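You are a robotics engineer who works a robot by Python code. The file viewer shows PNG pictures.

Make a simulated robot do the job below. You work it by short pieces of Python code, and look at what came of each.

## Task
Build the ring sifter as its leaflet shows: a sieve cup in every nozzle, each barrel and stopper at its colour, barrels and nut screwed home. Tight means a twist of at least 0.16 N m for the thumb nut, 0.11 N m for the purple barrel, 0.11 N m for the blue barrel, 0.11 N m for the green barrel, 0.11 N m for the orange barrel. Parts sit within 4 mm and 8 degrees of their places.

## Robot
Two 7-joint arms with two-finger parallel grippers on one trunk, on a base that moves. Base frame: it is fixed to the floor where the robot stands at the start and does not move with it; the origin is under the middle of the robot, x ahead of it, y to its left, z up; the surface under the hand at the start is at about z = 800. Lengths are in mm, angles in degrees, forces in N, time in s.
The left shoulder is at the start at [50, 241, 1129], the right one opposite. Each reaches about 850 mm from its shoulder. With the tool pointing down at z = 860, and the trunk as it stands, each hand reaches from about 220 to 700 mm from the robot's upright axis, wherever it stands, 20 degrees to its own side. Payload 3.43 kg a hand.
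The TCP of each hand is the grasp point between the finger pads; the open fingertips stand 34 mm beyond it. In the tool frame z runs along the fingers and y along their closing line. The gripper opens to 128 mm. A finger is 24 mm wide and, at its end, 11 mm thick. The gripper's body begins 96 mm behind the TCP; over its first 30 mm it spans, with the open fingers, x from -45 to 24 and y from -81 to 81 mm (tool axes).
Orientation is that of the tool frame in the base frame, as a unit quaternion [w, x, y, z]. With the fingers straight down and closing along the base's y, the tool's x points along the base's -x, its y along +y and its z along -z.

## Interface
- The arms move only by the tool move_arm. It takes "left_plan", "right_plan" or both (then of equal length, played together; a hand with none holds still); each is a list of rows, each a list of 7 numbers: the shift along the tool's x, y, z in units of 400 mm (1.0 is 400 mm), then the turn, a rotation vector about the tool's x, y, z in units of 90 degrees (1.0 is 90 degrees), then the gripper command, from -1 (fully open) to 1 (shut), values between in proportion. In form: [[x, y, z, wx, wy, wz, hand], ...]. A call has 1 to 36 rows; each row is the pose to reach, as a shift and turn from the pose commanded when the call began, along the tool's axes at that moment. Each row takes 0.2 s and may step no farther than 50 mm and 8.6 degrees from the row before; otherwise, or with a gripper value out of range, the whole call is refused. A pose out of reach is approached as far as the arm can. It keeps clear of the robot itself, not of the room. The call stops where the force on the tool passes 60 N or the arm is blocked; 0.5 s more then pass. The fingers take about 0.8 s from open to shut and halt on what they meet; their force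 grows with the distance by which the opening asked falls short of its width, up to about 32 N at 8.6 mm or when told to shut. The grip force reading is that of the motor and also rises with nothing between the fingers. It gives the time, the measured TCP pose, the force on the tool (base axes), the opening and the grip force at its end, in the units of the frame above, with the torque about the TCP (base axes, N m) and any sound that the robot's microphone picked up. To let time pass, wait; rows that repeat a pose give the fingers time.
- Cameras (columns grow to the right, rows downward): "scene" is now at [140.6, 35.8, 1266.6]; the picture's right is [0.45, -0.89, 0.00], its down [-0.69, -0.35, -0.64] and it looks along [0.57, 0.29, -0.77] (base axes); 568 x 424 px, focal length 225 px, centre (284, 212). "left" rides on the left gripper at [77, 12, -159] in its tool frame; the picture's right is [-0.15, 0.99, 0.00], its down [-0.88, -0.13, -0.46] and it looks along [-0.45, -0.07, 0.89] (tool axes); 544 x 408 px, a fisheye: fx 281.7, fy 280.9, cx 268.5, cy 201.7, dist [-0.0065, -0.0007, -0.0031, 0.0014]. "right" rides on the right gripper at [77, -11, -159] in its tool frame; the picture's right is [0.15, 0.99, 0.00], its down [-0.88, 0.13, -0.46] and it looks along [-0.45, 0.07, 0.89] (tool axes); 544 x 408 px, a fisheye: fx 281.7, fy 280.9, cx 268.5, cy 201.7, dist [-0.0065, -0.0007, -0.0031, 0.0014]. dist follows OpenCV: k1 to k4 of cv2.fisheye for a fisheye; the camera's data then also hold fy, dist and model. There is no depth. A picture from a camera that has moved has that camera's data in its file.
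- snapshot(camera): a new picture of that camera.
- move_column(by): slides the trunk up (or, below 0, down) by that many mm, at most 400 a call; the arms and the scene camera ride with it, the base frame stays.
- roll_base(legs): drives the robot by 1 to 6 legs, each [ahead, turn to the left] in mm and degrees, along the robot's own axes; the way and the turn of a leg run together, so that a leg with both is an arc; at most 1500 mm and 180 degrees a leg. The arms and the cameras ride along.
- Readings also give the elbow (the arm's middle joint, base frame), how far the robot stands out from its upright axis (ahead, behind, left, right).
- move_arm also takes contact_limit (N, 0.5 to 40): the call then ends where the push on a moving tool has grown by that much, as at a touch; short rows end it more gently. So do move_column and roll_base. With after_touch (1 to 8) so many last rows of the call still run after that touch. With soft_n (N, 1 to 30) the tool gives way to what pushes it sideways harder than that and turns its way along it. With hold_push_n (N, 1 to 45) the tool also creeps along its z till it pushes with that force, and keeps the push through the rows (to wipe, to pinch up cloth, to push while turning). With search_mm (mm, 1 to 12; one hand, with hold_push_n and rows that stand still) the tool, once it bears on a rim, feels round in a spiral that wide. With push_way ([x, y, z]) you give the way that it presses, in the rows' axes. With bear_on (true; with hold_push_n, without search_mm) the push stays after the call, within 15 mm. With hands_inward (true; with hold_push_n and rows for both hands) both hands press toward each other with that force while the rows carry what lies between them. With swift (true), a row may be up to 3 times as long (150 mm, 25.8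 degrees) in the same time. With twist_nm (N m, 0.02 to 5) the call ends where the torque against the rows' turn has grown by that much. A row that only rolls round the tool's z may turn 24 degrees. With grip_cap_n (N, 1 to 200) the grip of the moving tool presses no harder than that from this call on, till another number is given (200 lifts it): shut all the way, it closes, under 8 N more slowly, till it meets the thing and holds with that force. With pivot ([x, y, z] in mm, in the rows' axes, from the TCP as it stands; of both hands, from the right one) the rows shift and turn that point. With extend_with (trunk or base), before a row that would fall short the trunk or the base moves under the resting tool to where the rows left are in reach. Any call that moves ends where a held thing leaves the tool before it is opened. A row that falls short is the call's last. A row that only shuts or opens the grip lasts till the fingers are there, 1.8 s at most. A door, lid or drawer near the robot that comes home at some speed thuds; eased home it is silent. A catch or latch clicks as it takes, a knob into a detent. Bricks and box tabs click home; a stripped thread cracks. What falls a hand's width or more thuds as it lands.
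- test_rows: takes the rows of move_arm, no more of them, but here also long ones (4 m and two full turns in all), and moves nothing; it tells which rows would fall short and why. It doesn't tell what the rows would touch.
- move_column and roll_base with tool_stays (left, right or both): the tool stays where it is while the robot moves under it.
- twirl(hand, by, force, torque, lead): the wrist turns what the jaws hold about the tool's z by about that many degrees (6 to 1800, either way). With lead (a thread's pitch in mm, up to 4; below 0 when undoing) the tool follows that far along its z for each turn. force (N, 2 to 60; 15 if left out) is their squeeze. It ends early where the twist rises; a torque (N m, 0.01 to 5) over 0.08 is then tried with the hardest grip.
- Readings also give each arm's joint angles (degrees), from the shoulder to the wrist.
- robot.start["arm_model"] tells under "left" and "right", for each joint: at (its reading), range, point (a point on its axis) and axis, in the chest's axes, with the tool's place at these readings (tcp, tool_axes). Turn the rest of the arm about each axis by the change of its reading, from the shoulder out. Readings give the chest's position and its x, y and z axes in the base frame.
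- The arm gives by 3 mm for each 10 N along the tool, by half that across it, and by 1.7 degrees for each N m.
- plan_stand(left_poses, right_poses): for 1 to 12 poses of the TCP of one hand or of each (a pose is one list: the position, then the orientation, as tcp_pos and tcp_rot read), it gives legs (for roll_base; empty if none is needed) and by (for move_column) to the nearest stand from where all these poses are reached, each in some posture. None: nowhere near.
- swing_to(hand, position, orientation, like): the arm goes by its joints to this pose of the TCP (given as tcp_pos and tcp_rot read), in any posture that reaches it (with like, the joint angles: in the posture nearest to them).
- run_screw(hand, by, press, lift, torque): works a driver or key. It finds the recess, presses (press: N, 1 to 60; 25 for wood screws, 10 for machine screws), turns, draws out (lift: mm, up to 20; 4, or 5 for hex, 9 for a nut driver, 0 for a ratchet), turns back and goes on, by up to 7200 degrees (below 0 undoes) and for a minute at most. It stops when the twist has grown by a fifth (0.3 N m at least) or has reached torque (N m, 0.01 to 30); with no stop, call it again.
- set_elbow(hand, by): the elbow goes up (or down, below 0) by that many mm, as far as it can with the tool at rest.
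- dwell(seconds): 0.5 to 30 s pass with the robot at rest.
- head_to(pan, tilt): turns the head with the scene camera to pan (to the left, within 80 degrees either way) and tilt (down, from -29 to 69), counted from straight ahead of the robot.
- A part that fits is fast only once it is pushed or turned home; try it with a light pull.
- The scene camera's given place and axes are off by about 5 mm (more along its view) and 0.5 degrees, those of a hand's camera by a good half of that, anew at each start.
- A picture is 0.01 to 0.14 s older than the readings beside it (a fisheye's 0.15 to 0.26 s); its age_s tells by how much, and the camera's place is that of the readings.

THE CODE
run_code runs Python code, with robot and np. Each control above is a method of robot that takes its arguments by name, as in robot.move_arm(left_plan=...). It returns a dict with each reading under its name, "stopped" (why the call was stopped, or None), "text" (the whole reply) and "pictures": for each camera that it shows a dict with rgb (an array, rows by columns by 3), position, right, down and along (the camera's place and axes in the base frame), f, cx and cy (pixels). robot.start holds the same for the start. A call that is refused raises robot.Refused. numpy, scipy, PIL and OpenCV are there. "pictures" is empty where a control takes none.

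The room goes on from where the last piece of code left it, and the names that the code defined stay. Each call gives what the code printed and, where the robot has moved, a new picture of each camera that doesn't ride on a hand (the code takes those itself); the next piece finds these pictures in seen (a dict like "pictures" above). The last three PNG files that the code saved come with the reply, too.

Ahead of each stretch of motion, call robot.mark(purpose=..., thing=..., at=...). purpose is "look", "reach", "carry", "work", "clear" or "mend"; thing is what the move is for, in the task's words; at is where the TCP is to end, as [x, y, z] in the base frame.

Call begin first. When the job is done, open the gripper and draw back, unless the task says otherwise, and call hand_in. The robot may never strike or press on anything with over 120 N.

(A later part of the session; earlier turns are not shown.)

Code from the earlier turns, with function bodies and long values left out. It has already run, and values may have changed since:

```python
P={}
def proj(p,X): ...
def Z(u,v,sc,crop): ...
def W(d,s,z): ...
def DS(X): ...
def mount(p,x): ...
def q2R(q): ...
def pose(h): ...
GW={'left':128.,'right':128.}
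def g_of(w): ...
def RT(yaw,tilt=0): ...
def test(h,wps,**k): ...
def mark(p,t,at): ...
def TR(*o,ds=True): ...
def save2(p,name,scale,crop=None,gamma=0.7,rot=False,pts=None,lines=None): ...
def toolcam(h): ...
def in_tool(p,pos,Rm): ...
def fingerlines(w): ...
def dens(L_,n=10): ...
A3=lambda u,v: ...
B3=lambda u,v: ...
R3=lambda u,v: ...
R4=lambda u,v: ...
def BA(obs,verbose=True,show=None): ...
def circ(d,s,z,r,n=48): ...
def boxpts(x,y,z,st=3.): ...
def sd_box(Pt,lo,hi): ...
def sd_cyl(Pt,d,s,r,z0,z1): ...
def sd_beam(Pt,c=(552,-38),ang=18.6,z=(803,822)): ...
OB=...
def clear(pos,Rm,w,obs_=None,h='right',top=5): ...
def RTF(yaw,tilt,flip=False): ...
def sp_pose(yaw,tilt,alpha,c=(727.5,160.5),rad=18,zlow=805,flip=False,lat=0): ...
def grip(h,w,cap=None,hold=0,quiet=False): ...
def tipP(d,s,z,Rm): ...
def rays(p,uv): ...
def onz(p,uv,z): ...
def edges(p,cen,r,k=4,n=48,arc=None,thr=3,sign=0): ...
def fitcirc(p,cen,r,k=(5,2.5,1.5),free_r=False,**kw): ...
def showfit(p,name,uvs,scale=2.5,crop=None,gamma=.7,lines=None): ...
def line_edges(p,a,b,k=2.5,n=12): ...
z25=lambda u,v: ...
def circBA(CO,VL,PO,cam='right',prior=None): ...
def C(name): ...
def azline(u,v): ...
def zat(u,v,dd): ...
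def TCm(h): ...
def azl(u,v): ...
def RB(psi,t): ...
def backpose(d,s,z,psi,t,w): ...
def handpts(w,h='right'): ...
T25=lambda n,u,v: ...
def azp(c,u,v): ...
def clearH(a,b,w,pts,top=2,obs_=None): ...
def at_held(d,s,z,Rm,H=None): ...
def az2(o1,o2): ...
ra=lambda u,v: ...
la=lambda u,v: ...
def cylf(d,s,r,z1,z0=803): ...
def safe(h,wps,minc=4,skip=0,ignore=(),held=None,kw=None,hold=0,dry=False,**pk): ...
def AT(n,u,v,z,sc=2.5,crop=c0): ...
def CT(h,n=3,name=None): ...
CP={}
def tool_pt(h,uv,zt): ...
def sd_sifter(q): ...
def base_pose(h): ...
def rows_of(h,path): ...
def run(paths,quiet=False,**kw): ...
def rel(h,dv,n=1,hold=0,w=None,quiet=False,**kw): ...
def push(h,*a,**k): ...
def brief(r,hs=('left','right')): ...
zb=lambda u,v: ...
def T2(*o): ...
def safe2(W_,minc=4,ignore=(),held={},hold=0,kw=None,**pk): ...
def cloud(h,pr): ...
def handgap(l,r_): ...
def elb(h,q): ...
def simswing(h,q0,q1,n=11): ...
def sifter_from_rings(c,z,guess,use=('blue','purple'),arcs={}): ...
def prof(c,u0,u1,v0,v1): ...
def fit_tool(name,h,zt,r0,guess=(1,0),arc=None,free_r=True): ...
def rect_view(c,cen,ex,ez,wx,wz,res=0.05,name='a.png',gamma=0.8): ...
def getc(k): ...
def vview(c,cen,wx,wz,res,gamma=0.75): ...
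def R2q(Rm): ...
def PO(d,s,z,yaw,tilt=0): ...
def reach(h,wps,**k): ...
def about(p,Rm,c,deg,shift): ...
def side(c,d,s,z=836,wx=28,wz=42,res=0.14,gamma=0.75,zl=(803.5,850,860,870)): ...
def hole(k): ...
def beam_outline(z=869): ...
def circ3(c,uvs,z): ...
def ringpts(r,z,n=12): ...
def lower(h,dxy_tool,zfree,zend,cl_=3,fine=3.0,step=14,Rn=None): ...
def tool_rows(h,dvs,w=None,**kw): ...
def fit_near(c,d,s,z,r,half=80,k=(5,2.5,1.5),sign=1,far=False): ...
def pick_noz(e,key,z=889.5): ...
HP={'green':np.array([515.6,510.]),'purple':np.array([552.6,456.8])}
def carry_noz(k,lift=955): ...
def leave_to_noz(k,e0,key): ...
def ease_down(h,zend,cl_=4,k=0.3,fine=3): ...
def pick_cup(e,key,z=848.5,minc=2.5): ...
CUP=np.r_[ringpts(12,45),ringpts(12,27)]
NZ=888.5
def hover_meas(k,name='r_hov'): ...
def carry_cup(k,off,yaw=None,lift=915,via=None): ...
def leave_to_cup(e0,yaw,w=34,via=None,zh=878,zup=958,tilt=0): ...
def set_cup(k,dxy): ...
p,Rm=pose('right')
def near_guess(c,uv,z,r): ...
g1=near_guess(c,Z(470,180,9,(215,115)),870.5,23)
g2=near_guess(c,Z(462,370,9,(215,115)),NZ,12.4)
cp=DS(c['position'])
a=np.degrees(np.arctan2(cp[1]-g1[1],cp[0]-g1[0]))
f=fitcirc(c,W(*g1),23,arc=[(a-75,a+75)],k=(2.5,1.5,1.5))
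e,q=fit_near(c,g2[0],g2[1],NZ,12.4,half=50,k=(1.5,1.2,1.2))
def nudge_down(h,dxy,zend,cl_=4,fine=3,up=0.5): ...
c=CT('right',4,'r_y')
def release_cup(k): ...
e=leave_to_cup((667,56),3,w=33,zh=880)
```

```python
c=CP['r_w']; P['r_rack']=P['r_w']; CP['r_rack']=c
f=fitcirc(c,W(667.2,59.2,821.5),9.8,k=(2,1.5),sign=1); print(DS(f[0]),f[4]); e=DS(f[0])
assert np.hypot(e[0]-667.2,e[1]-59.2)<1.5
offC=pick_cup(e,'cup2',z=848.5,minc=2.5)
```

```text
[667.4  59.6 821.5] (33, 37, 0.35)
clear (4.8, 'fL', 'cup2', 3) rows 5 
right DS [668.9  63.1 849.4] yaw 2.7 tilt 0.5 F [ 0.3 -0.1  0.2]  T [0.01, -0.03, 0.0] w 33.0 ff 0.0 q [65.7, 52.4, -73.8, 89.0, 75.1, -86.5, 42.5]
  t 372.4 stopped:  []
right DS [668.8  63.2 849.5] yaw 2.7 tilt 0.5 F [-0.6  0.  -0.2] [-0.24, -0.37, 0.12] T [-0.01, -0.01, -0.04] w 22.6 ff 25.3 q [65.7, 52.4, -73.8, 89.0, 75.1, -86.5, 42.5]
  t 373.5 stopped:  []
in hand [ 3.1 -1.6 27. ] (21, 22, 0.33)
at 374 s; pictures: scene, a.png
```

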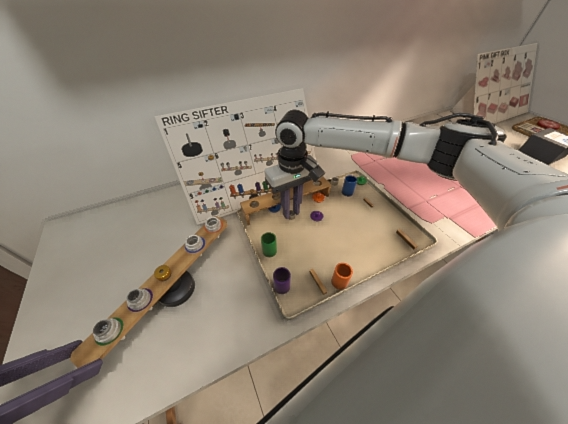

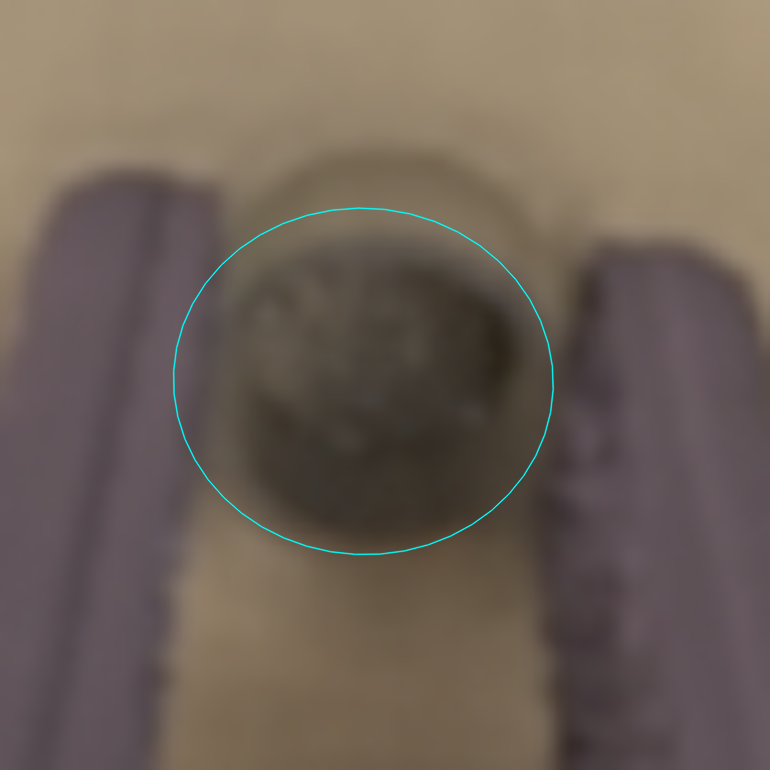

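```python
offC=np.array([1.9,0,27])
def hover_meas(k,name='r_hov',off=None):
    c=CT('right',6,name); p,Rm=pose('right')
    cp=DS(c['position']); a=np.degrees(np.arctan2(cp[1]-HP[k][1],cp[0]-HP[k][0]))
    best=None
    for dx in (-4,-2,0,2,4):   # several starts along the line of sight; keep the best fit of the coloured ring
        g=HP[k]+dx*np.array([np.cos(np.radians(a)),np.sin(np.radians(a))])
        try: f=fitcirc(c,W(*g,870.5),23,arc=[(a-75,a+75)],k=(3,2,1.5))
        except Exception: continue
        sc_=f[4][0]-10*f[4][2]
        if best is None or sc_>best[0]: best=(sc_,f)
    f=best[1]; print('ring',DS(f[0]),f[4],'in tool',(Rm.T@(f[0]-p)).round(1))
    e,q=fit_near(c,*DS(f[0])[:2],NZ,12.4,half=55,k=(2,1.5,1.2)); o=Rm.T@(W(*e)-p); print('bore',e,q,'in tool',o.round(1))
    save2(c,'b.png',9,crop=(215,115,315,215),gamma=0.8,lines=[circ(*e,12.4),circ(*DS(f[0]),23)])
    return o
offH=carry_cup('blue',offC,yaw=35,lift=925); print(offH-offC)
```

```text
clear (7.3, 'held', 'floor', 0) rows 11 
right DS [638.6 335.7 948.6] yaw 35.2 tilt 0.3 F [-0.3  1.   0.1] [0.29, -0.14, -0.06] T [-0.01, -0.03, -0.02] w 22.6 ff 25.2 q [80.2, 14.1, -75.8, 77.0, 78.2, -98.9, 35.7]
  t 376.2 stopped:  []
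ring [638.7 335.1 870.5] (20, 20, 0.18) in tool [ 0.4 -1.  78.1]
bore [638.5 335.6 888.5] (22, 22, 0.08) in tool [ 0.3 -0.4 60.1]
[-1.64632028 -0.38196828 33.09836717]
at 376 s; pictures: scene, b.png
```

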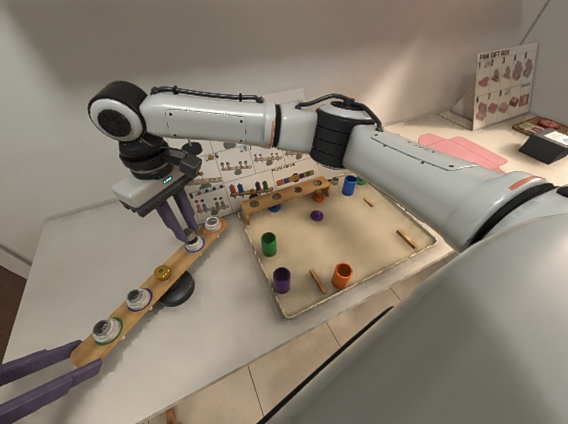

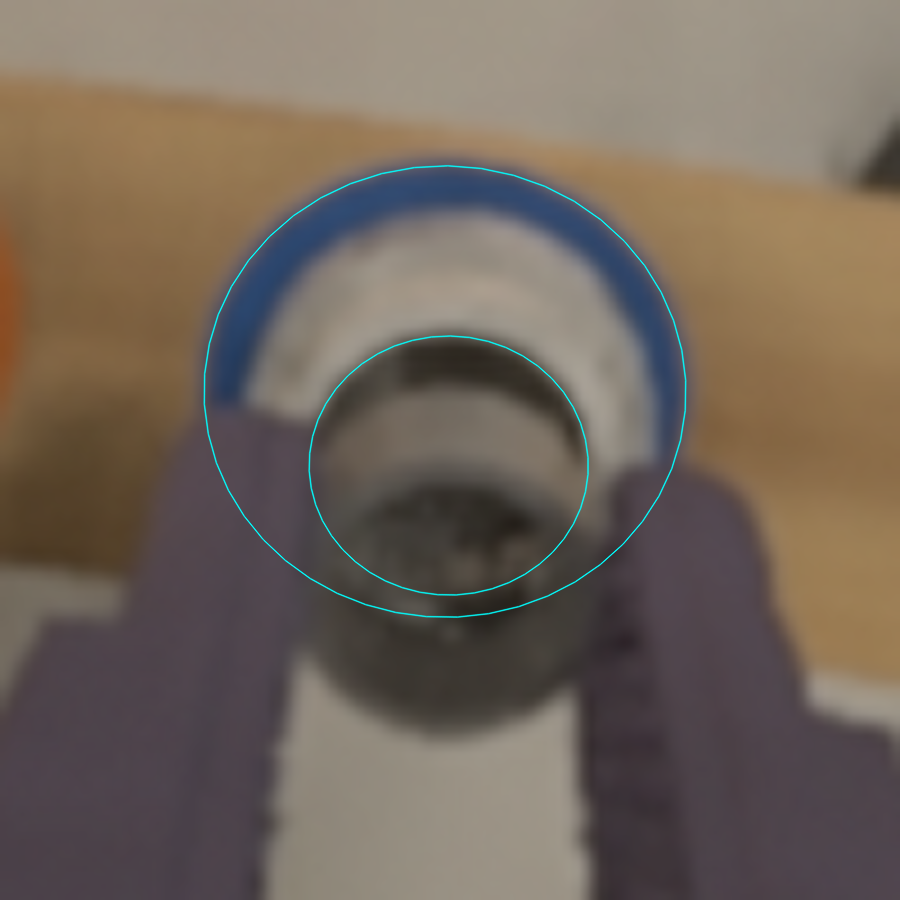

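```python
r=nudge_down('right',[-1.5,-0.4],920,cl_=3,fine=4.5,up=-2)
z=pose('right')[0][2]
c=CT('right',4,'r_y'); save2(c,'b.png',9,crop=(215,115,315,215),gamma=0.8)
```

```text
right DS [640.  335.7 936.5] yaw 35.2 tilt 0.3 F [-0.2 -0.1  0.6]  T [-0.01, -0.02, 0.03] w 22.6 ff 25.3 q [79.0, 13.8, -76.3, 76.1, 77.1, -97.7, 35.2]
  t 378.0 stopped: stopped in row 6 (right hand): the force on the tool changed by as much as was asked; the commanded pose now l []
at 378 s; pictures: scene, b.png
```

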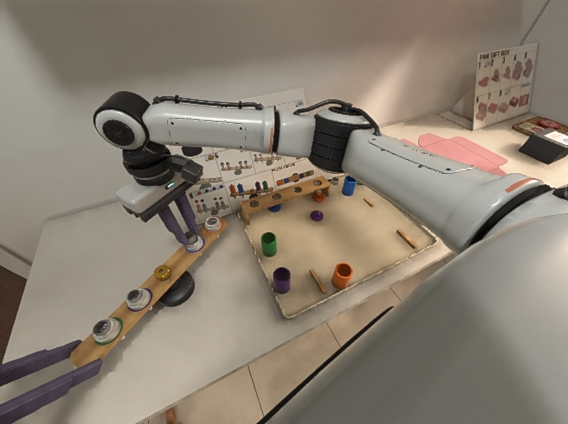

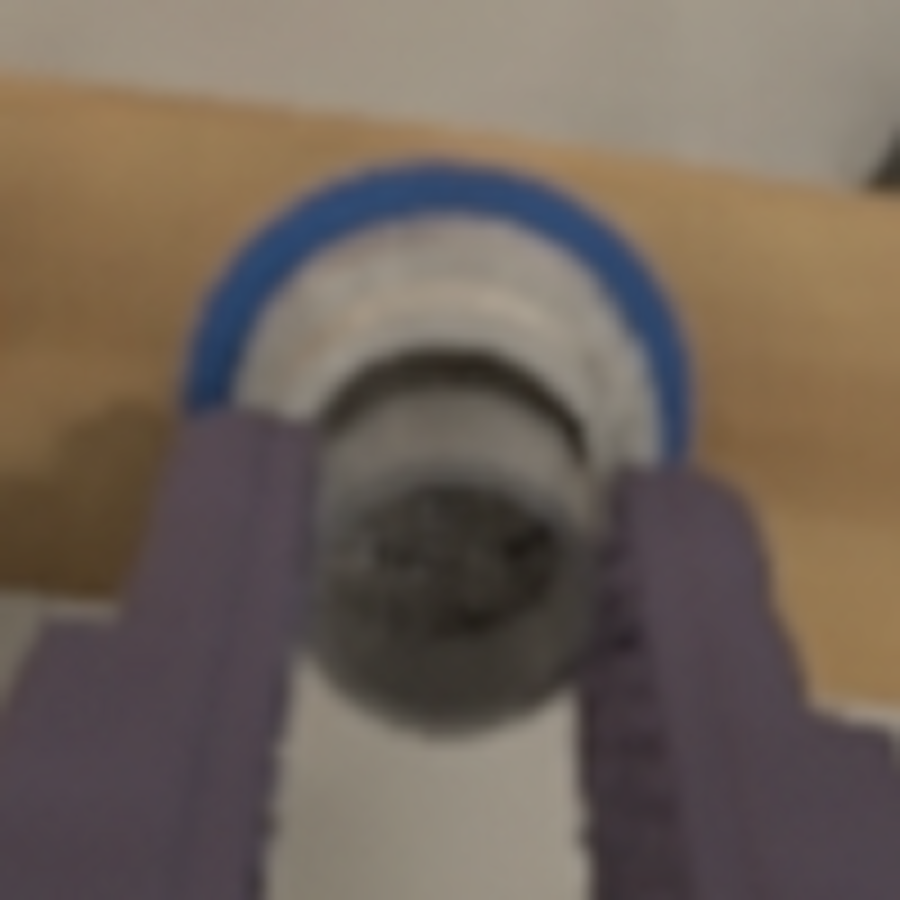

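```python
r=nudge_down('right',[1.8,-0.3],921)
z=pose('right')[0][2]
c=CT('right',4,'r_y'); save2(c,'b.png',9,crop=(215,115,315,215),gamma=0.8)
```

```text
right DS [639.7 336.6 935.9] yaw 35.2 tilt 0.3 F [0.8 0.1 1. ]  T [0.02, 0.01, 0.01] w 22.6 ff 25.2 q [78.9, 14.0, -76.2, 76.5, 77.0, -97.8, 35.3]
  t 379.2 stopped: stopped in row 3 (right hand): the force on the tool changed by as much as was asked; the commanded pose now l []
at 379 s; pictures: scene, b.png
```

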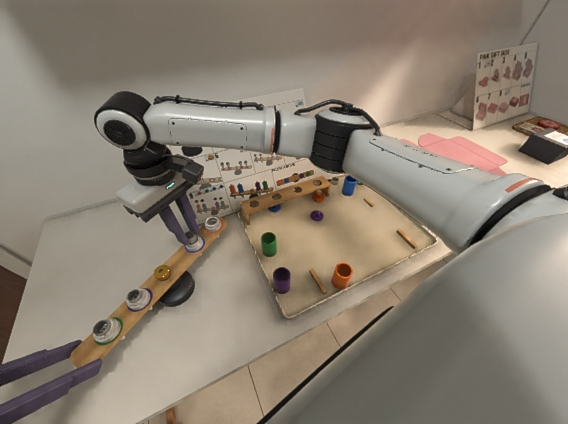

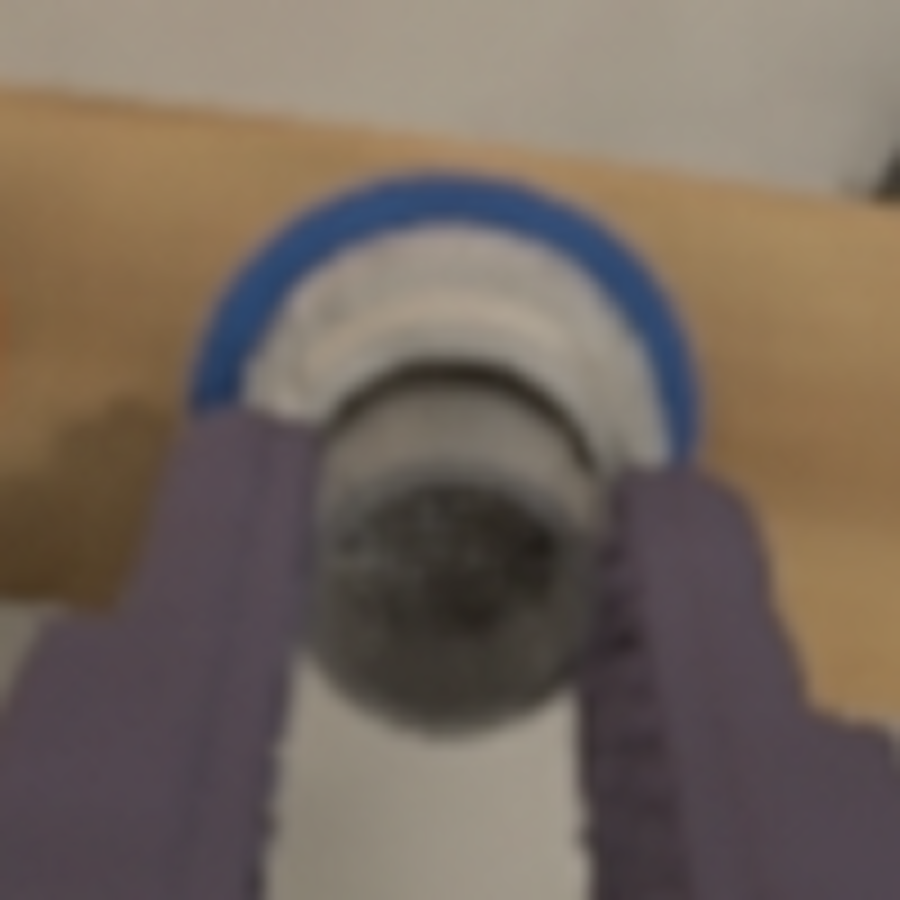

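```python
c=CT('right',16,'r_y'); p,Rm=pose('right')
zt=45.3
g2=near_guess(c,Z(445,362,9,(215,115)),p[2]-zt,12.4)
e,q=fit_near(c,g2[0],g2[1],p[2]-zt,12.4,half=60,k=(1.2,1.0,1.0)); print('bore',q,(Rm.T@(W(*e)-p)).round(2))
g3=near_guess(c,Z(445,384,9,(215,115)),p[2]-zt+2,11.9)
e3,q=fit_near(c,g3[0],g3[1],p[2]-zt+2,11.9,half=55,k=(1.2,1.0,1.0),sign=-1); print('cup foot',q,(Rm.T@(W(*e3)-p)).round(2))
g4=near_guess(c,Z(445,484,9,(215,115)),p[2]-zt+18,9.8)
e4,q=fit_near(c,g4[0],g4[1],p[2]-zt+18,9.8,half=55,k=(1.5,1.0,1.0),sign=1); print('cup top',q,(Rm.T@(W(*e4)-p)).round(2))
e5,q=fit_near(c,e4[0],e4[1],p[2]-zt+18,11.9,half=50,k=(2.5,1.5,1.0),sign=1,far=True); print('cup top far',q,(Rm.T@(W(*e5)-p)).round(2))
save2(c,'b.png',14,crop=(235,140,300,205),gamma=0.7,lines=[circ(*e,12.4),circ(*e3,11.9),circ(*e5,11.9)])
```

```text
bore (24, 24, 0.13) [ 3.06 -0.46 45.29]
cup foot (22, 22, 0.16) [ 1.71 -0.29 43.29]
cup top (22, 22, 0.2) [ 1.78 -0.   27.3 ]
cup top far (20, 20, 0.15) [ 2.26 -0.16 27.29]
at 379 s; pictures: b.png
```

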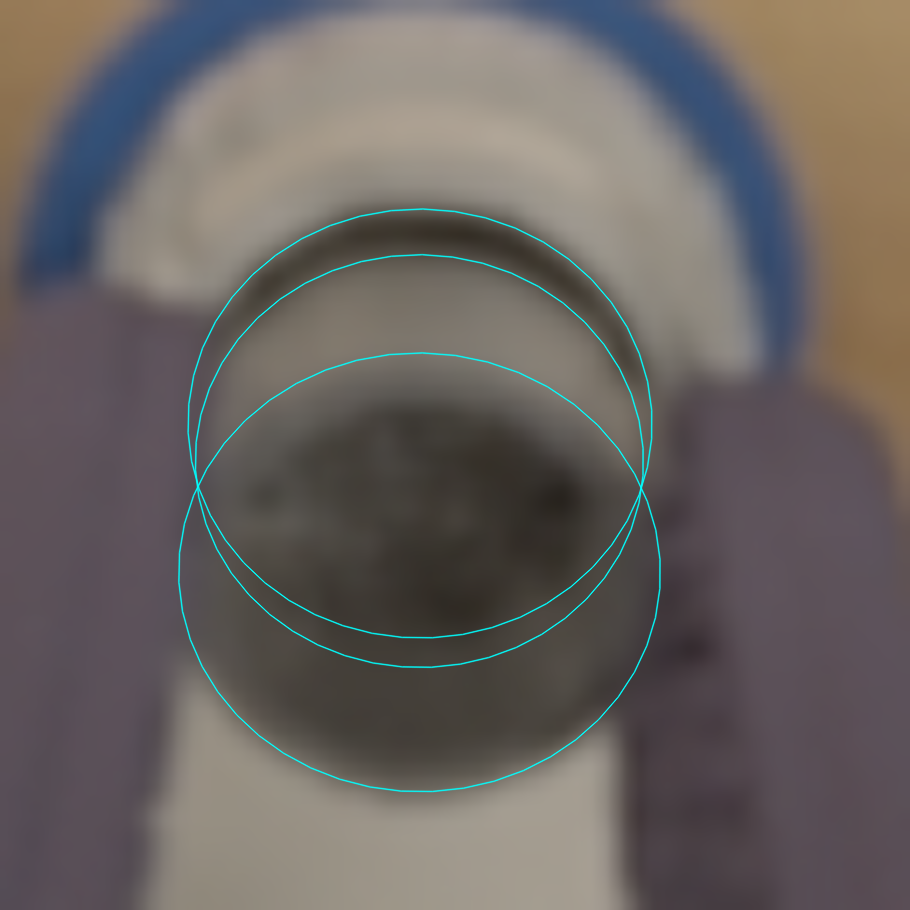

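```python
r=nudge_down('right',[1.1,-0.2],921,cl_=5,up=0.8)
z=pose('right')[0][2]
c=CT('right',4,'r_y'); save2(c,'b.png',9,crop=(215,115,315,215),gamma=0.8)
```

```text
right DS [639.4 335.2 925.9] yaw 35.2 tilt 0.3 F [-0.4  0.7  2. ]  T [-0.02, 0.0, 0.01] w 22.6 ff 25.6 q [77.8, 14.2, -76.5, 77.0, 76.2, -97.0, 35.4]
  t 381.1 stopped: stopped in row 6 (right hand): the force on the tool changed by as much as was asked; the commanded pose now l []
at 381 s; pictures: scene, b.png
```

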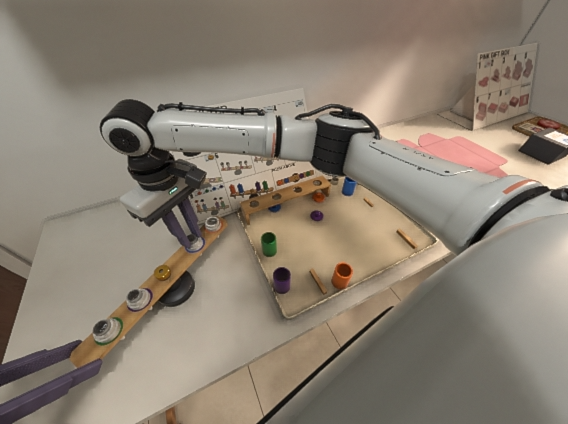

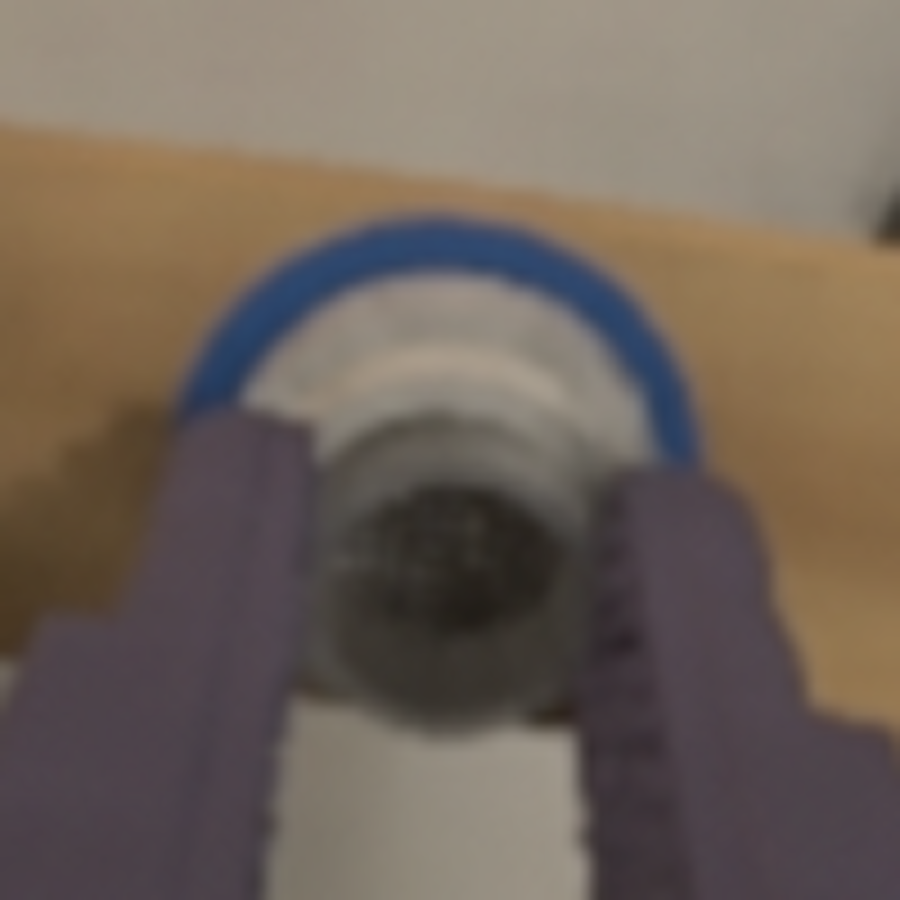

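```python
c=CP['r_rack']
save2(c,'a.png',9,crop=(0,115,110,235),gamma=0.8,lines=[circ(741,-143,821.5,12),circ(684,-157,859.5,19),circ(706,-226,816,19)])
for yaw,t in ((0,0),(-10,5),(-10,10),(-10,15),(-10,20),(-10,25)):
    Rn=RT(yaw,t); o=-Rn[:,2]*30+[0,0,-30]
    print(yaw,t,reach('right',[(W(700,100,960),Rn,33),(W(741,-143,945)+o,Rn,33),(W(741,-143,848)+o,Rn,33)]),clear(W(741,-143,848.5)+o,Rn,33,top=4))
```

```text
0 0 ok [(1.5, 'fL', 'rim'), (1.5, 'fR', 'rim'), (2.5, 'fL', 'cup4'), (6.5, 'fR', 'cup4')]
-10 5 ok [(2.2, 'fL', 'rim'), (2.7, 'fL', 'cup4'), (3.8, 'fR', 'rim'), (6.3, 'fR', 'cup4')]
-10 10 ok [(2.7, 'fL', 'cup4'), (2.7, 'fL', 'rim'), (4.4, 'fR', 'rim'), (6.3, 'fR', 'cup4')]
-10 15 ok [(2.7, 'fL', 'cup4'), (3.2, 'fL', 'rim'), (5.3, 'fR', 'rim'), (6.3, 'fR', 'cup4')]
-10 20 ok [(2.7, 'fL', 'cup4'), (3.7, 'fL', 'rim'), (5.6, 'fR', 'bbar'), (6.3, 'fR', 'cup4')]
-10 25 ok [(0.9, 'fR', 'bbar'), (2.7, 'fL', 'cup4'), (4.1, 'fL', 'rim'), (6.3, 'fL', 'floor')]
at 381 s; pictures: scene, a.png
```

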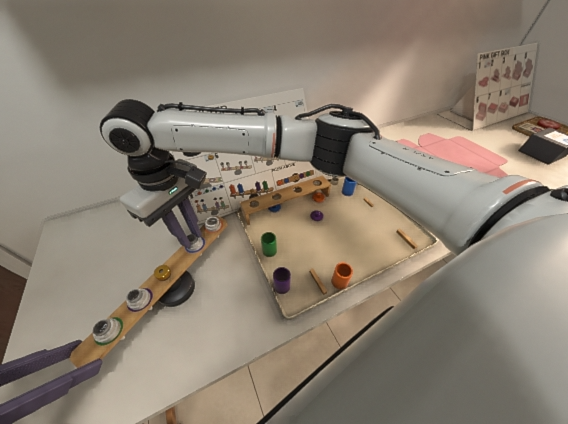

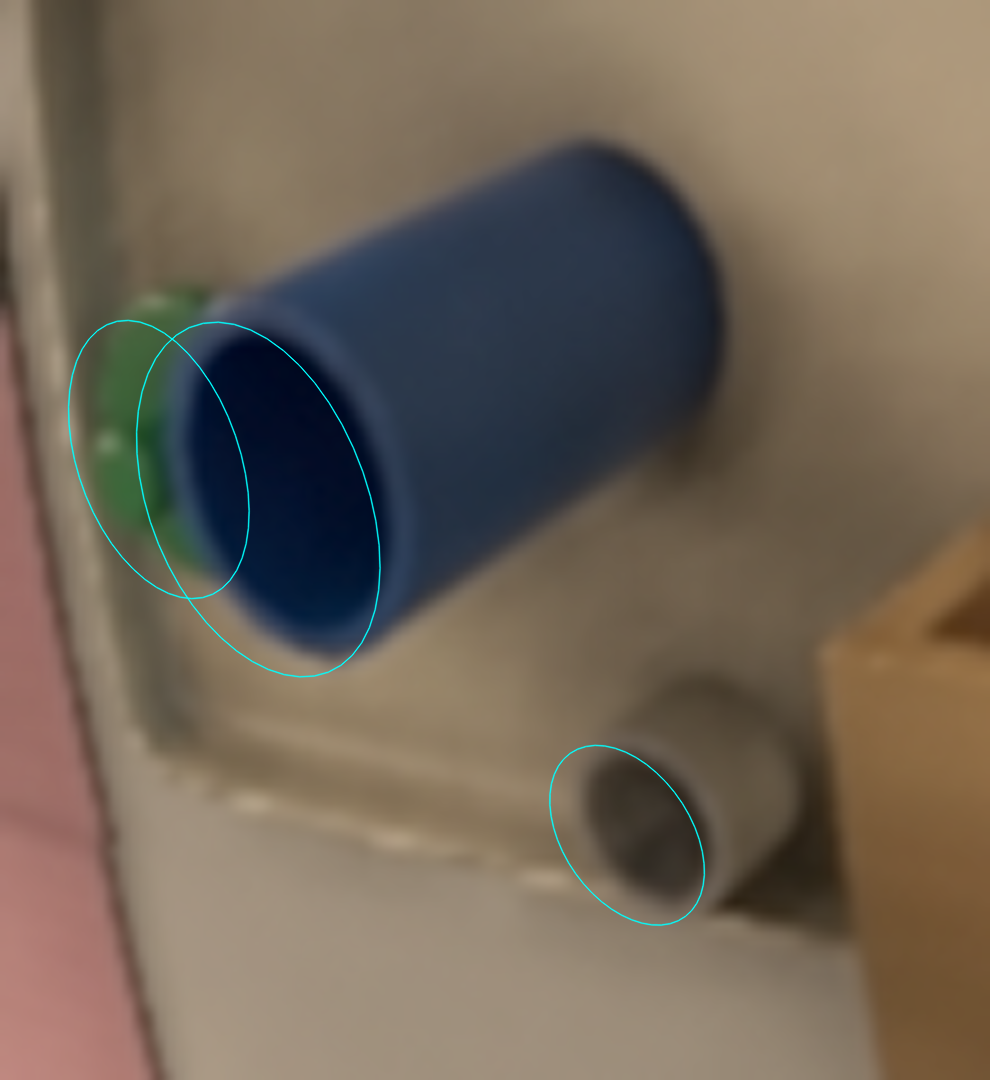

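```python
release_cup('blue'); OB['cup4']=cylf(738,-138,12,822)
e=leave_to_cup((738,-138),0,w=33,zh=882)
save2(CP['r_w'],'a.png',2.2)
```

```text
clear (18.0, 'fL', 'legR', 14) rows 15 
right DS [ 737.6 -138.   882.3] yaw 0.1 tilt 0.4 F [-0.4 -0.5 -0.4] [0.13, 0.25, -0.42] T [-0.01, 0.03, 0.03] w 33.6 ff 0.1 q [70.1, 56.4, -67.6, 54.2, 77.7, -88.0, 5.9]
  t 385.1 stopped:  []
[ 742.9 -141.2  821.5] (17, 19, 0.23)
at 385 s; pictures: scene, c.png, a.png
```

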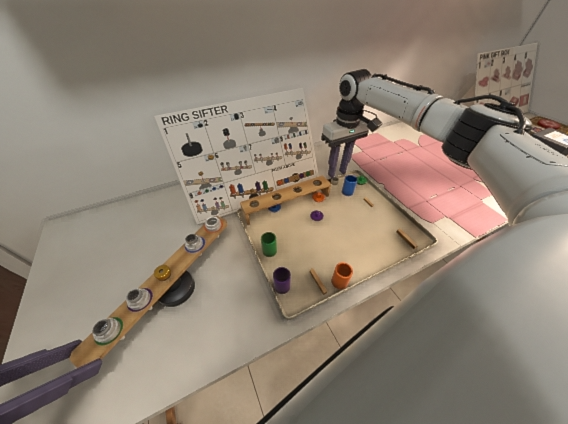

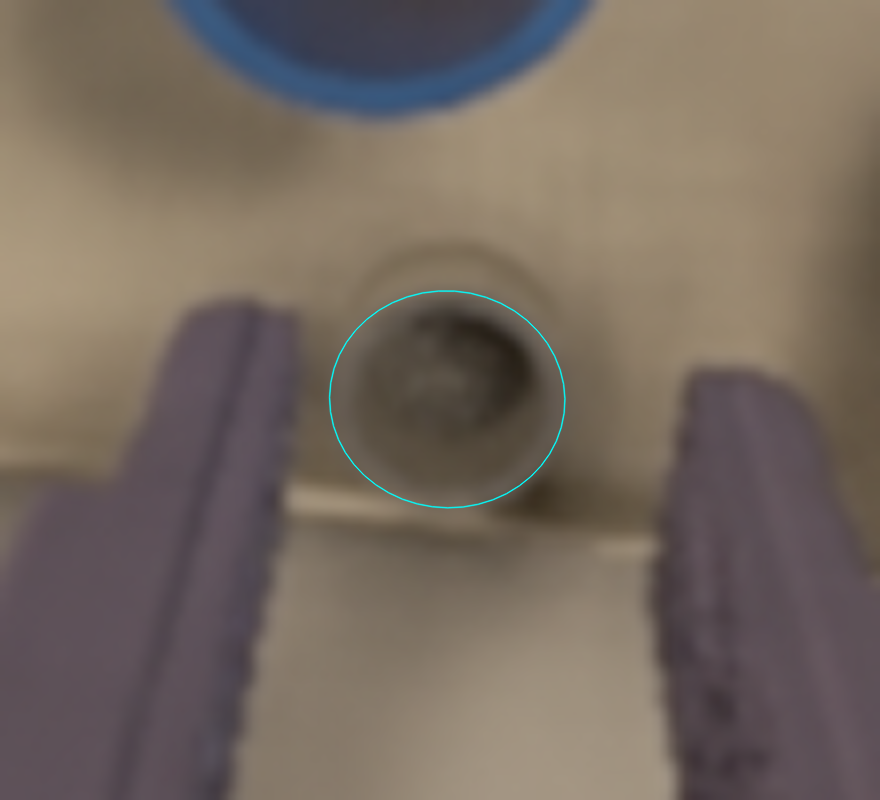

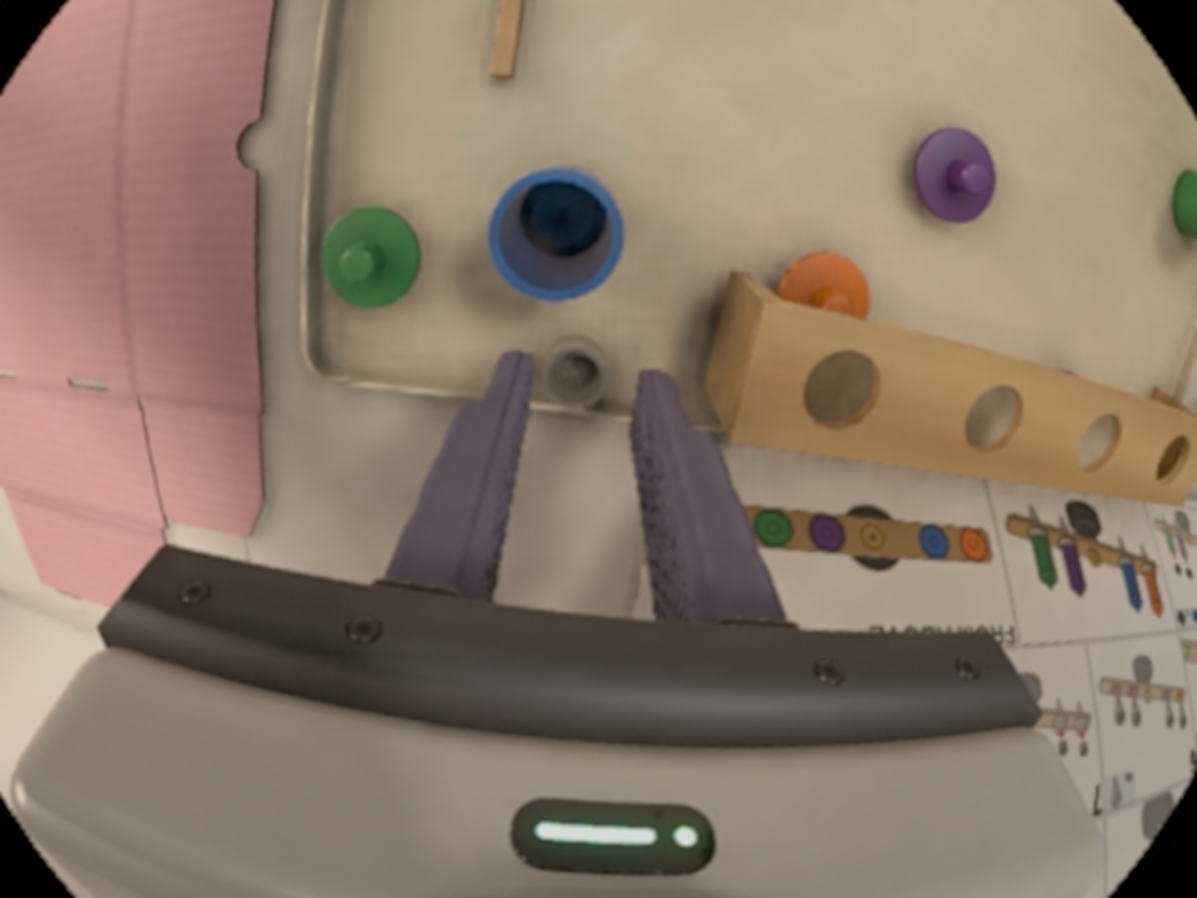

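```python
c=CT('right',16,'r_far')
save2(c,'a.png',12,crop=(215,68,295,145),gamma=0.5)
f=fitcirc(c,W(684,-157,859.5),19,free_r=True,k=(6,3,1.5)); print('bbar',DS(f[0]),f[1],f[4])
for nm,g in {'gstop':(706,-226),'pstop':(630,-8),'ostop':(696,-54)}.items():
    f=fitcirc(c,W(*g,815),19,free_r=True,k=(7,3,1.5)); print(nm,DS(f[0]),round(f[1],2),f[4])
uv=proj(c,[W(*e)])[0].round().astype(int); cp0=(uv[0]-55,uv[1]-50)
print('rim',[DS(onz(c,np.array([Z(u,v,8,cp0)]),813)[0]) for u,v in [(320,490),(630,537)]])
```

```text
bbar [ 684.9 -152.7  859.5] 18.924378766748088 (48, 48, 0.24)
gstop [ 706.7 -222.3  815. ] 19.89 (39, 44, 0.3)
pstop [637.7  -9.5 815. ] 19.13 (40, 47, 0.35)
ostop [700.6 -53.1 815. ] 19.9 (25, 27, 0.21)
rim [array([ 758.5, -153.1,  813. ]), array([ 759.3, -119.4,  813. ])]
at 385 s; pictures: a.png
```

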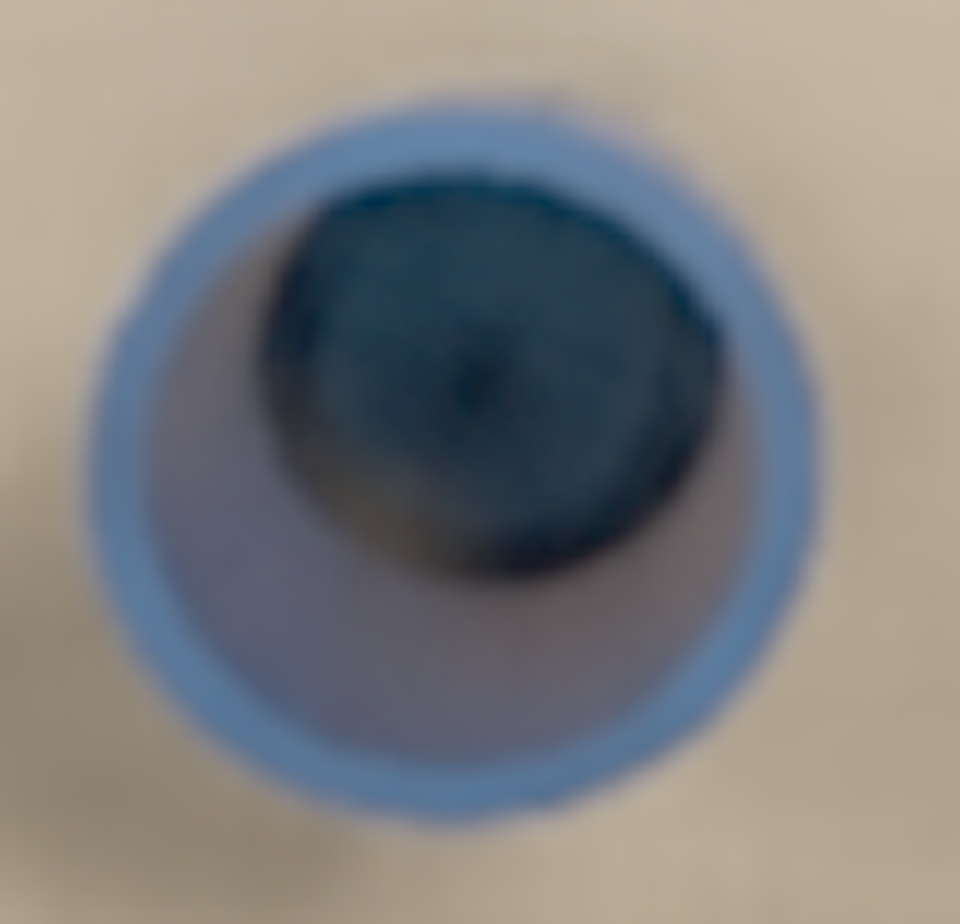

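```python
OB['rim']=lambda p:sd_box(p,(758,-255,800),(763,207,813)); OB['bbar']=cylf(684.9,-152.7,19.3,860); OB['gstop']=cylf(706.7,-222.3,19.5,833); OB['pstop']=cylf(636,-9,19.5,833)
offC=pick_cup((742.0,-141.2),'cup4',z=848.5,minc=2.5)
```

```text
clear (4.1, 'fL', 'rim', 4) rows 5 
right DS [ 741.7 -141.3  847.8] yaw 0.1 tilt 0.4 F [-0.1  0.2 -0.1]  T [-0.02, 0.03, 0.02] w 33.6 ff 0.0 q [68.3, 54.1, -69.9, 49.3, 78.8, -83.4, 3.7]
  t 386.5 stopped:  []
right DS [ 741.6 -141.2  847.8] yaw 0.1 tilt 0.4 F [-0.2  0.4  0.6] [-0.08, 0.1, 0.09] T [-0.01, 0.02, -0.01] w 23.4 ff 19.3 q [68.3, 54.1, -69.9, 49.3, 78.8, -83.4, 3.7]
  t 387.2 stopped:  []
in hand [ 1.1 -1.9 27. ] (19, 22, 0.33)
at 387 s; pictures: scene, a.png
```

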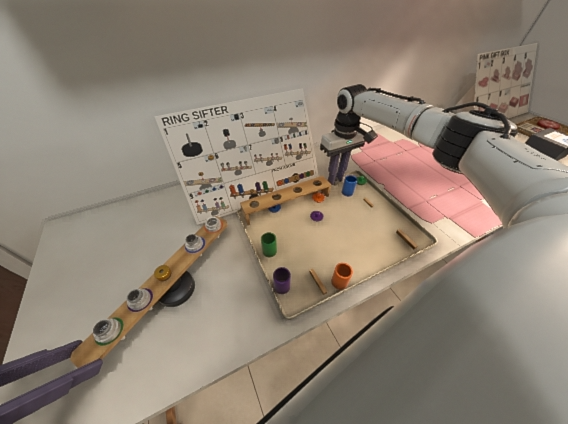

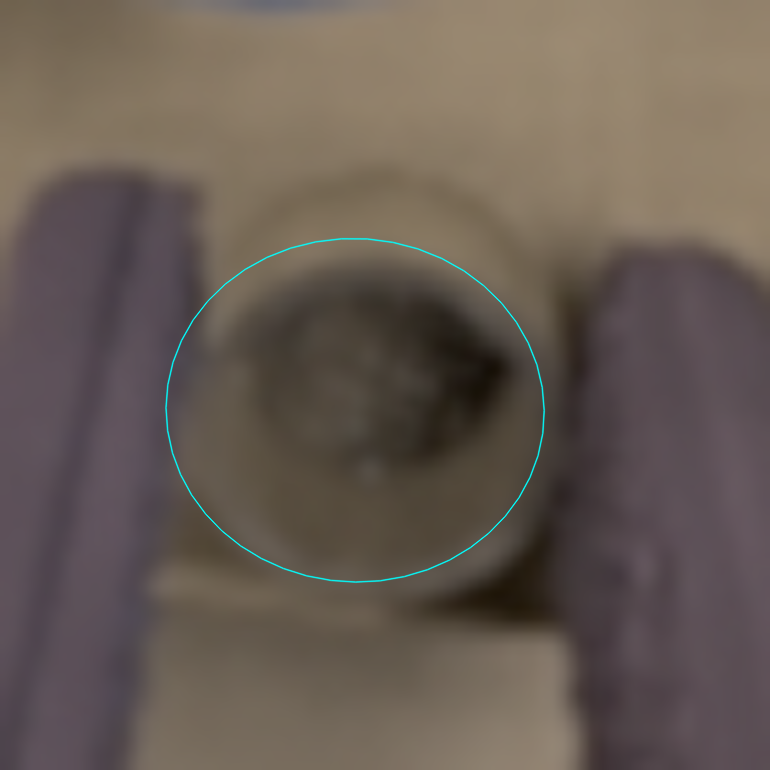

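```python
offC=np.array([0.3,0,27]); k='orange'
Rn=RT(33); g=DS(W(*HP[k],0)-Rn@np.r_[offC[:2],0])[:2]; p=DS(pose('right')[0])
mark('carry','sieve cup',W(*g,926))
rw=[(W(p[0],p[1],925),None,0),(W(715,-70,955),RT(8),0),(W(g[0]+2,g[1]-25,962),Rn,0),(W(*g,942),Rn,0)]
r=safe('right',rw,held=CUP,minc=-0.5,hold=2,step=42,rad=35)
def cup_gap(k,NZ_=891):
    c=CT('right',12,'r_y'); p,Rm=pose('right')
    cp=DS(c['position']); a=np.degrees(np.arctan2(cp[1]-HP[k][1],cp[0]-HP[k][0])); best=None
    for dx in (-4,-2,0,2,4):
        g=HP[k]+dx*np.array([np.cos(np.radians(a)),np.sin(np.radians(a))])
        try: f=fitcirc(c,W(*g,NZ_-18),23,arc=[(a-75,a+75)],k=(3,2,1.5))
        except Exception: continue
        sc_=f[4][0]-10*f[4][2]
        if best is None or sc_>best[0]: best=(sc_,f)
    f=best[1]; print('ring',DS(f[0]),f[4],(Rm.T@(f[0]-p)).round(2))
    e,q=fit_near(c,*DS(f[0])[:2],NZ_,12.4,half=55,k=(1.8,1.2,1.0)); print('bore',q,(Rm.T@(W(*e)-p)).round(2))
    t=DS(p+Rm@[offC[0],0,27.3])
    e5,q=fit_near(c,*t,11.9,half=50,k=(2.5,1.5,1.0),sign=0,far=True); print('cup top far',q,(Rm.T@(W(*e5)-p)).round(2))
    t=DS(p+Rm@[offC[0],0,43.3])
    e3,q=fit_near(c,*t,11.9,half=55,k=(2,1.2,1.0),sign=-1); print('cup foot',q,(Rm.T@(W(*e3)-p)).round(2))
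    save2(c,'b.png',11,crop=(225,125,310,210),gamma=0.7,lines=[circ(*e,12.4),circ(*e3,11.9),circ(*e5,11.9),circ(*DS(f[0]),23)])
cup_gap('orange')
```

```text
clear (4.1, 'held', 'rim', 0) rows 14 
right DS [675.5 279.5 944.9] yaw 32.9 tilt 0.2 F [-0.6 -0.7  0. ] [-0.13, 0.16, -0.32] T [0.03, 0.04, 0.0] w 23.3 ff 25.3 q [79.9, 20.6, -74.7, 75.0, 78.0, -98.7, 29.5]
  t 390.5 stopped:  []
ring [675.5 279.8 873. ] (20, 20, 0.19) [-0.26  0.03 71.9 ]
bore (22, 22, 0.1) [ 0.91  0.61 53.9 ]
cup top far (20, 20, 0.07) [ 0.34 -0.06 27.3 ]
cup foot (22, 22, 0.11) [ 0.22  0.06 43.3 ]
at 391 s; pictures: scene, b.png
```

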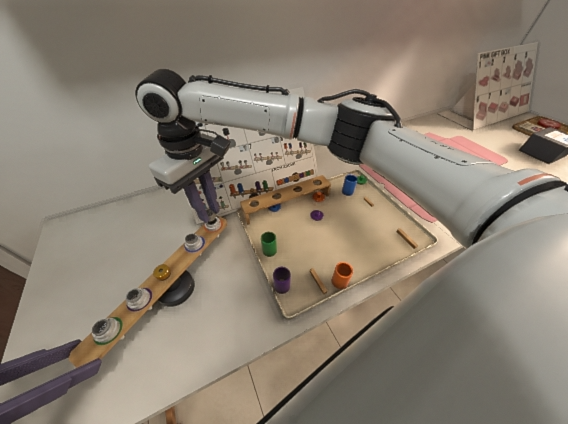

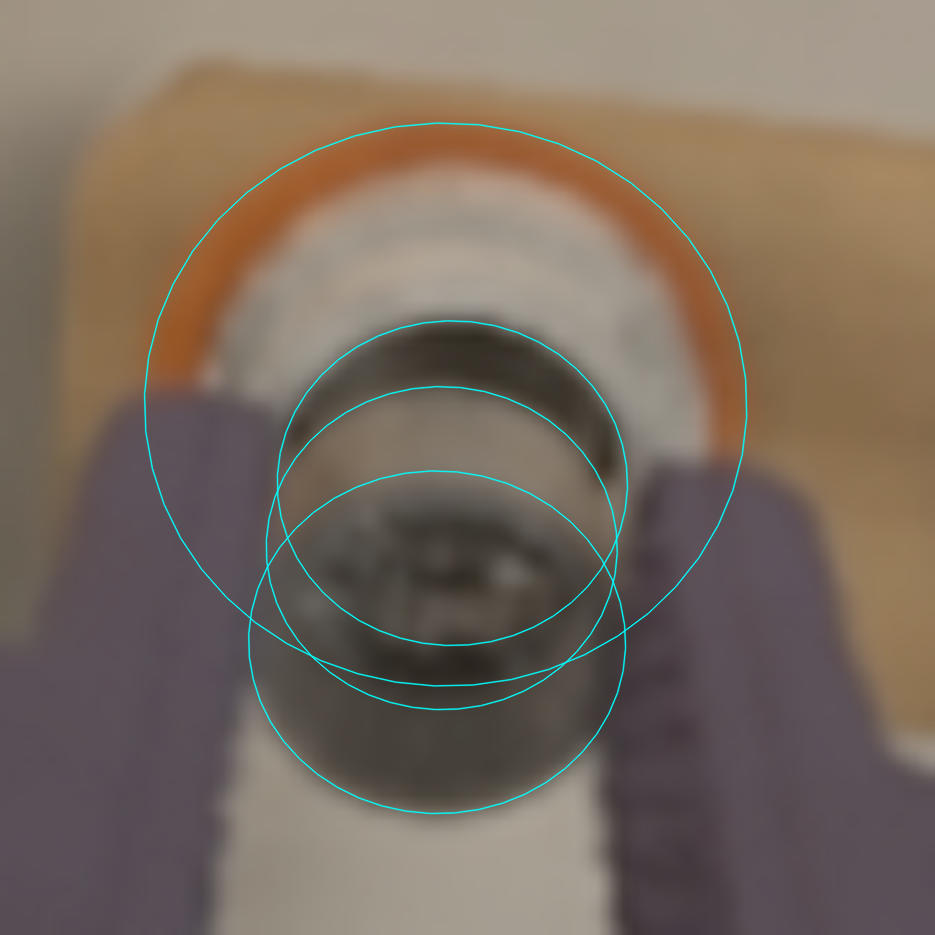

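```python
r=nudge_down('right',[1.1,0.6],921,cl_=4,fine=4,up=-2)
z=pose('right')[0][2]
c=CT('right',4,'r_y'); save2(c,'b.png',9,crop=(215,115,315,215),gamma=0.8)
```

```text
right DS [675.3 281.3 925. ] yaw 32.9 tilt 0.1 F [ 0.8 -1.3  2.1]  T [-0.02, -0.05, 0.01] w 23.3 ff 25.4 q [78.0, 20.3, -75.3, 74.9, 76.4, -97.0, 29.6]
  t 392.6 stopped: stopped in row 7 (right hand): the force on the tool changed by as much as was asked; the commanded pose now l []
at 393 s; pictures: scene, b.png
```

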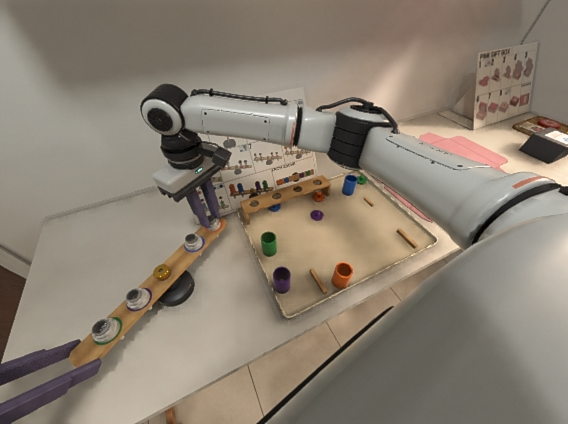

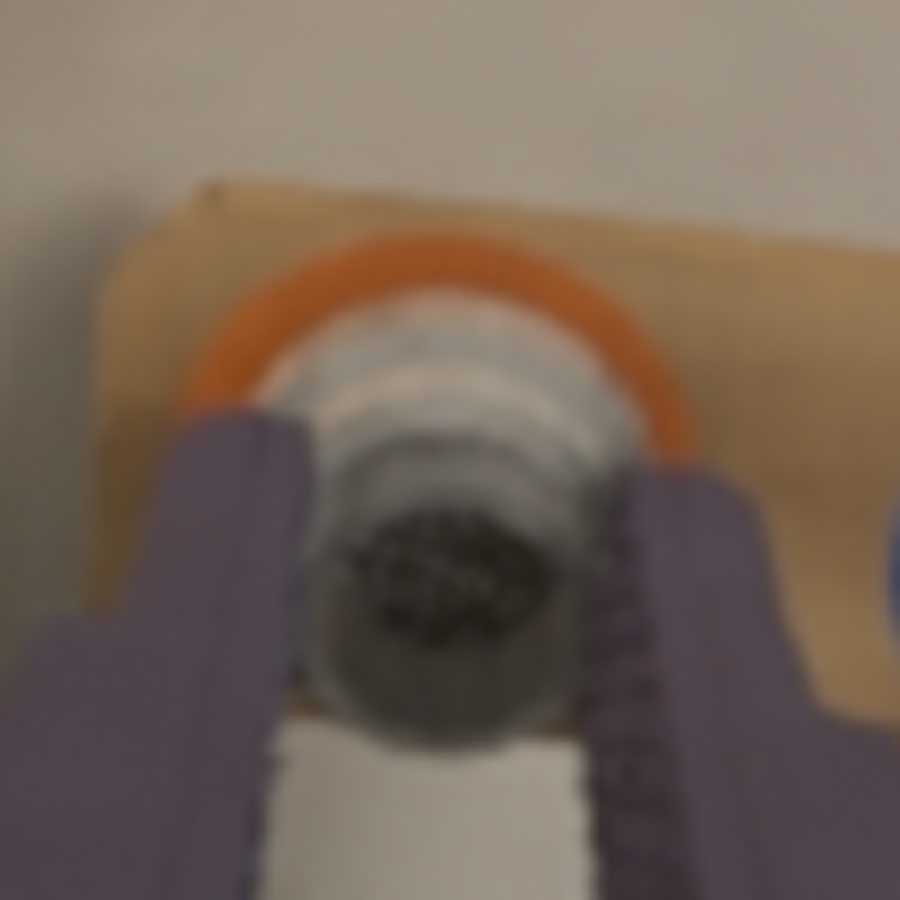

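```python
release_cup('orange')
def go_barrel(e0,yaw,key,via=None,zup=960,zh=915,zc=960,w=52):
    p=DS(pose('right')[0]); e0=np.array(e0,float); u=(p[:2]-e0)/np.linalg.norm(p[:2]-e0); Rn=RT(yaw); R0=pose('right')[1]
    OB[key]=cylf(*e0,19.3,860)
    rw=[(W(p[0],p[1],zup),None,None)]+(via or [])+[(W(*(e0+u*14),zc-8),Rn,w),(W(*e0,zh),Rn,w)]
    mark('reach',key[0]=='g' and 'green barrel' or key[0]=='p' and 'purple barrel' or key[0]=='o' and 'orange barrel' or 'blue barrel',W(*e0,870))
    r=safe('right',rw,minc=3,skip=1,hold=2,step=42,rstep=8.2,rad=24)
    c=CT('right',6,'r_w'); f=fitcirc(c,W(*e0,859.5),19,free_r=True,k=(7,3,1.5)); f2=fit_near(c,*DS(f[0])[:2],859.5,15.7,half=80,k=(4,2,1.5)); print(DS(f[0]),round(f[1],2),f[4],f2)
    uv=proj(c,[f[0]])[0].round().astype(int)
    save2(c,'c.png',7,crop=(uv[0]-60,uv[1]-70,uv[0]+60,uv[1]+50),gamma=0.7,lines=[circ(*f2[0],19),circ(*f2[0],15.7)])
    return f2[0]
c=CP['r_rack']; f=fitcirc(c,W(590,169,859.5),19,free_r=True,k=(7,3,1.5)); print(DS(f[0]),f[1],f[4])
e=go_barrel((589,170),118,'gbar')
```

```text
[587.6 165.8 859.5] 16.894444291735084 (35, 42, 0.41)
clear (21.2, 'fR', 'no', 1) rows 14 
right DS [591.4 169.1 917.1] yaw 117.8 tilt 0.4 F [ 0.1 -0.3  0.1] [0.19, -0.03, -0.14] T [-0.01, -0.01, -0.01] w 52.1 ff 0.1 q [73.3, 46.0, -75.5, 107.5, 80.2, -95.7, -48.1]
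  t 397.0 stopped:  []
[587.6 168.6 859.5] 17.4 (31, 37, 0.41) (array([586.2, 167.1, 859.5]), (32, 32, 0.23))
at 397 s; pictures: scene, c.png
```

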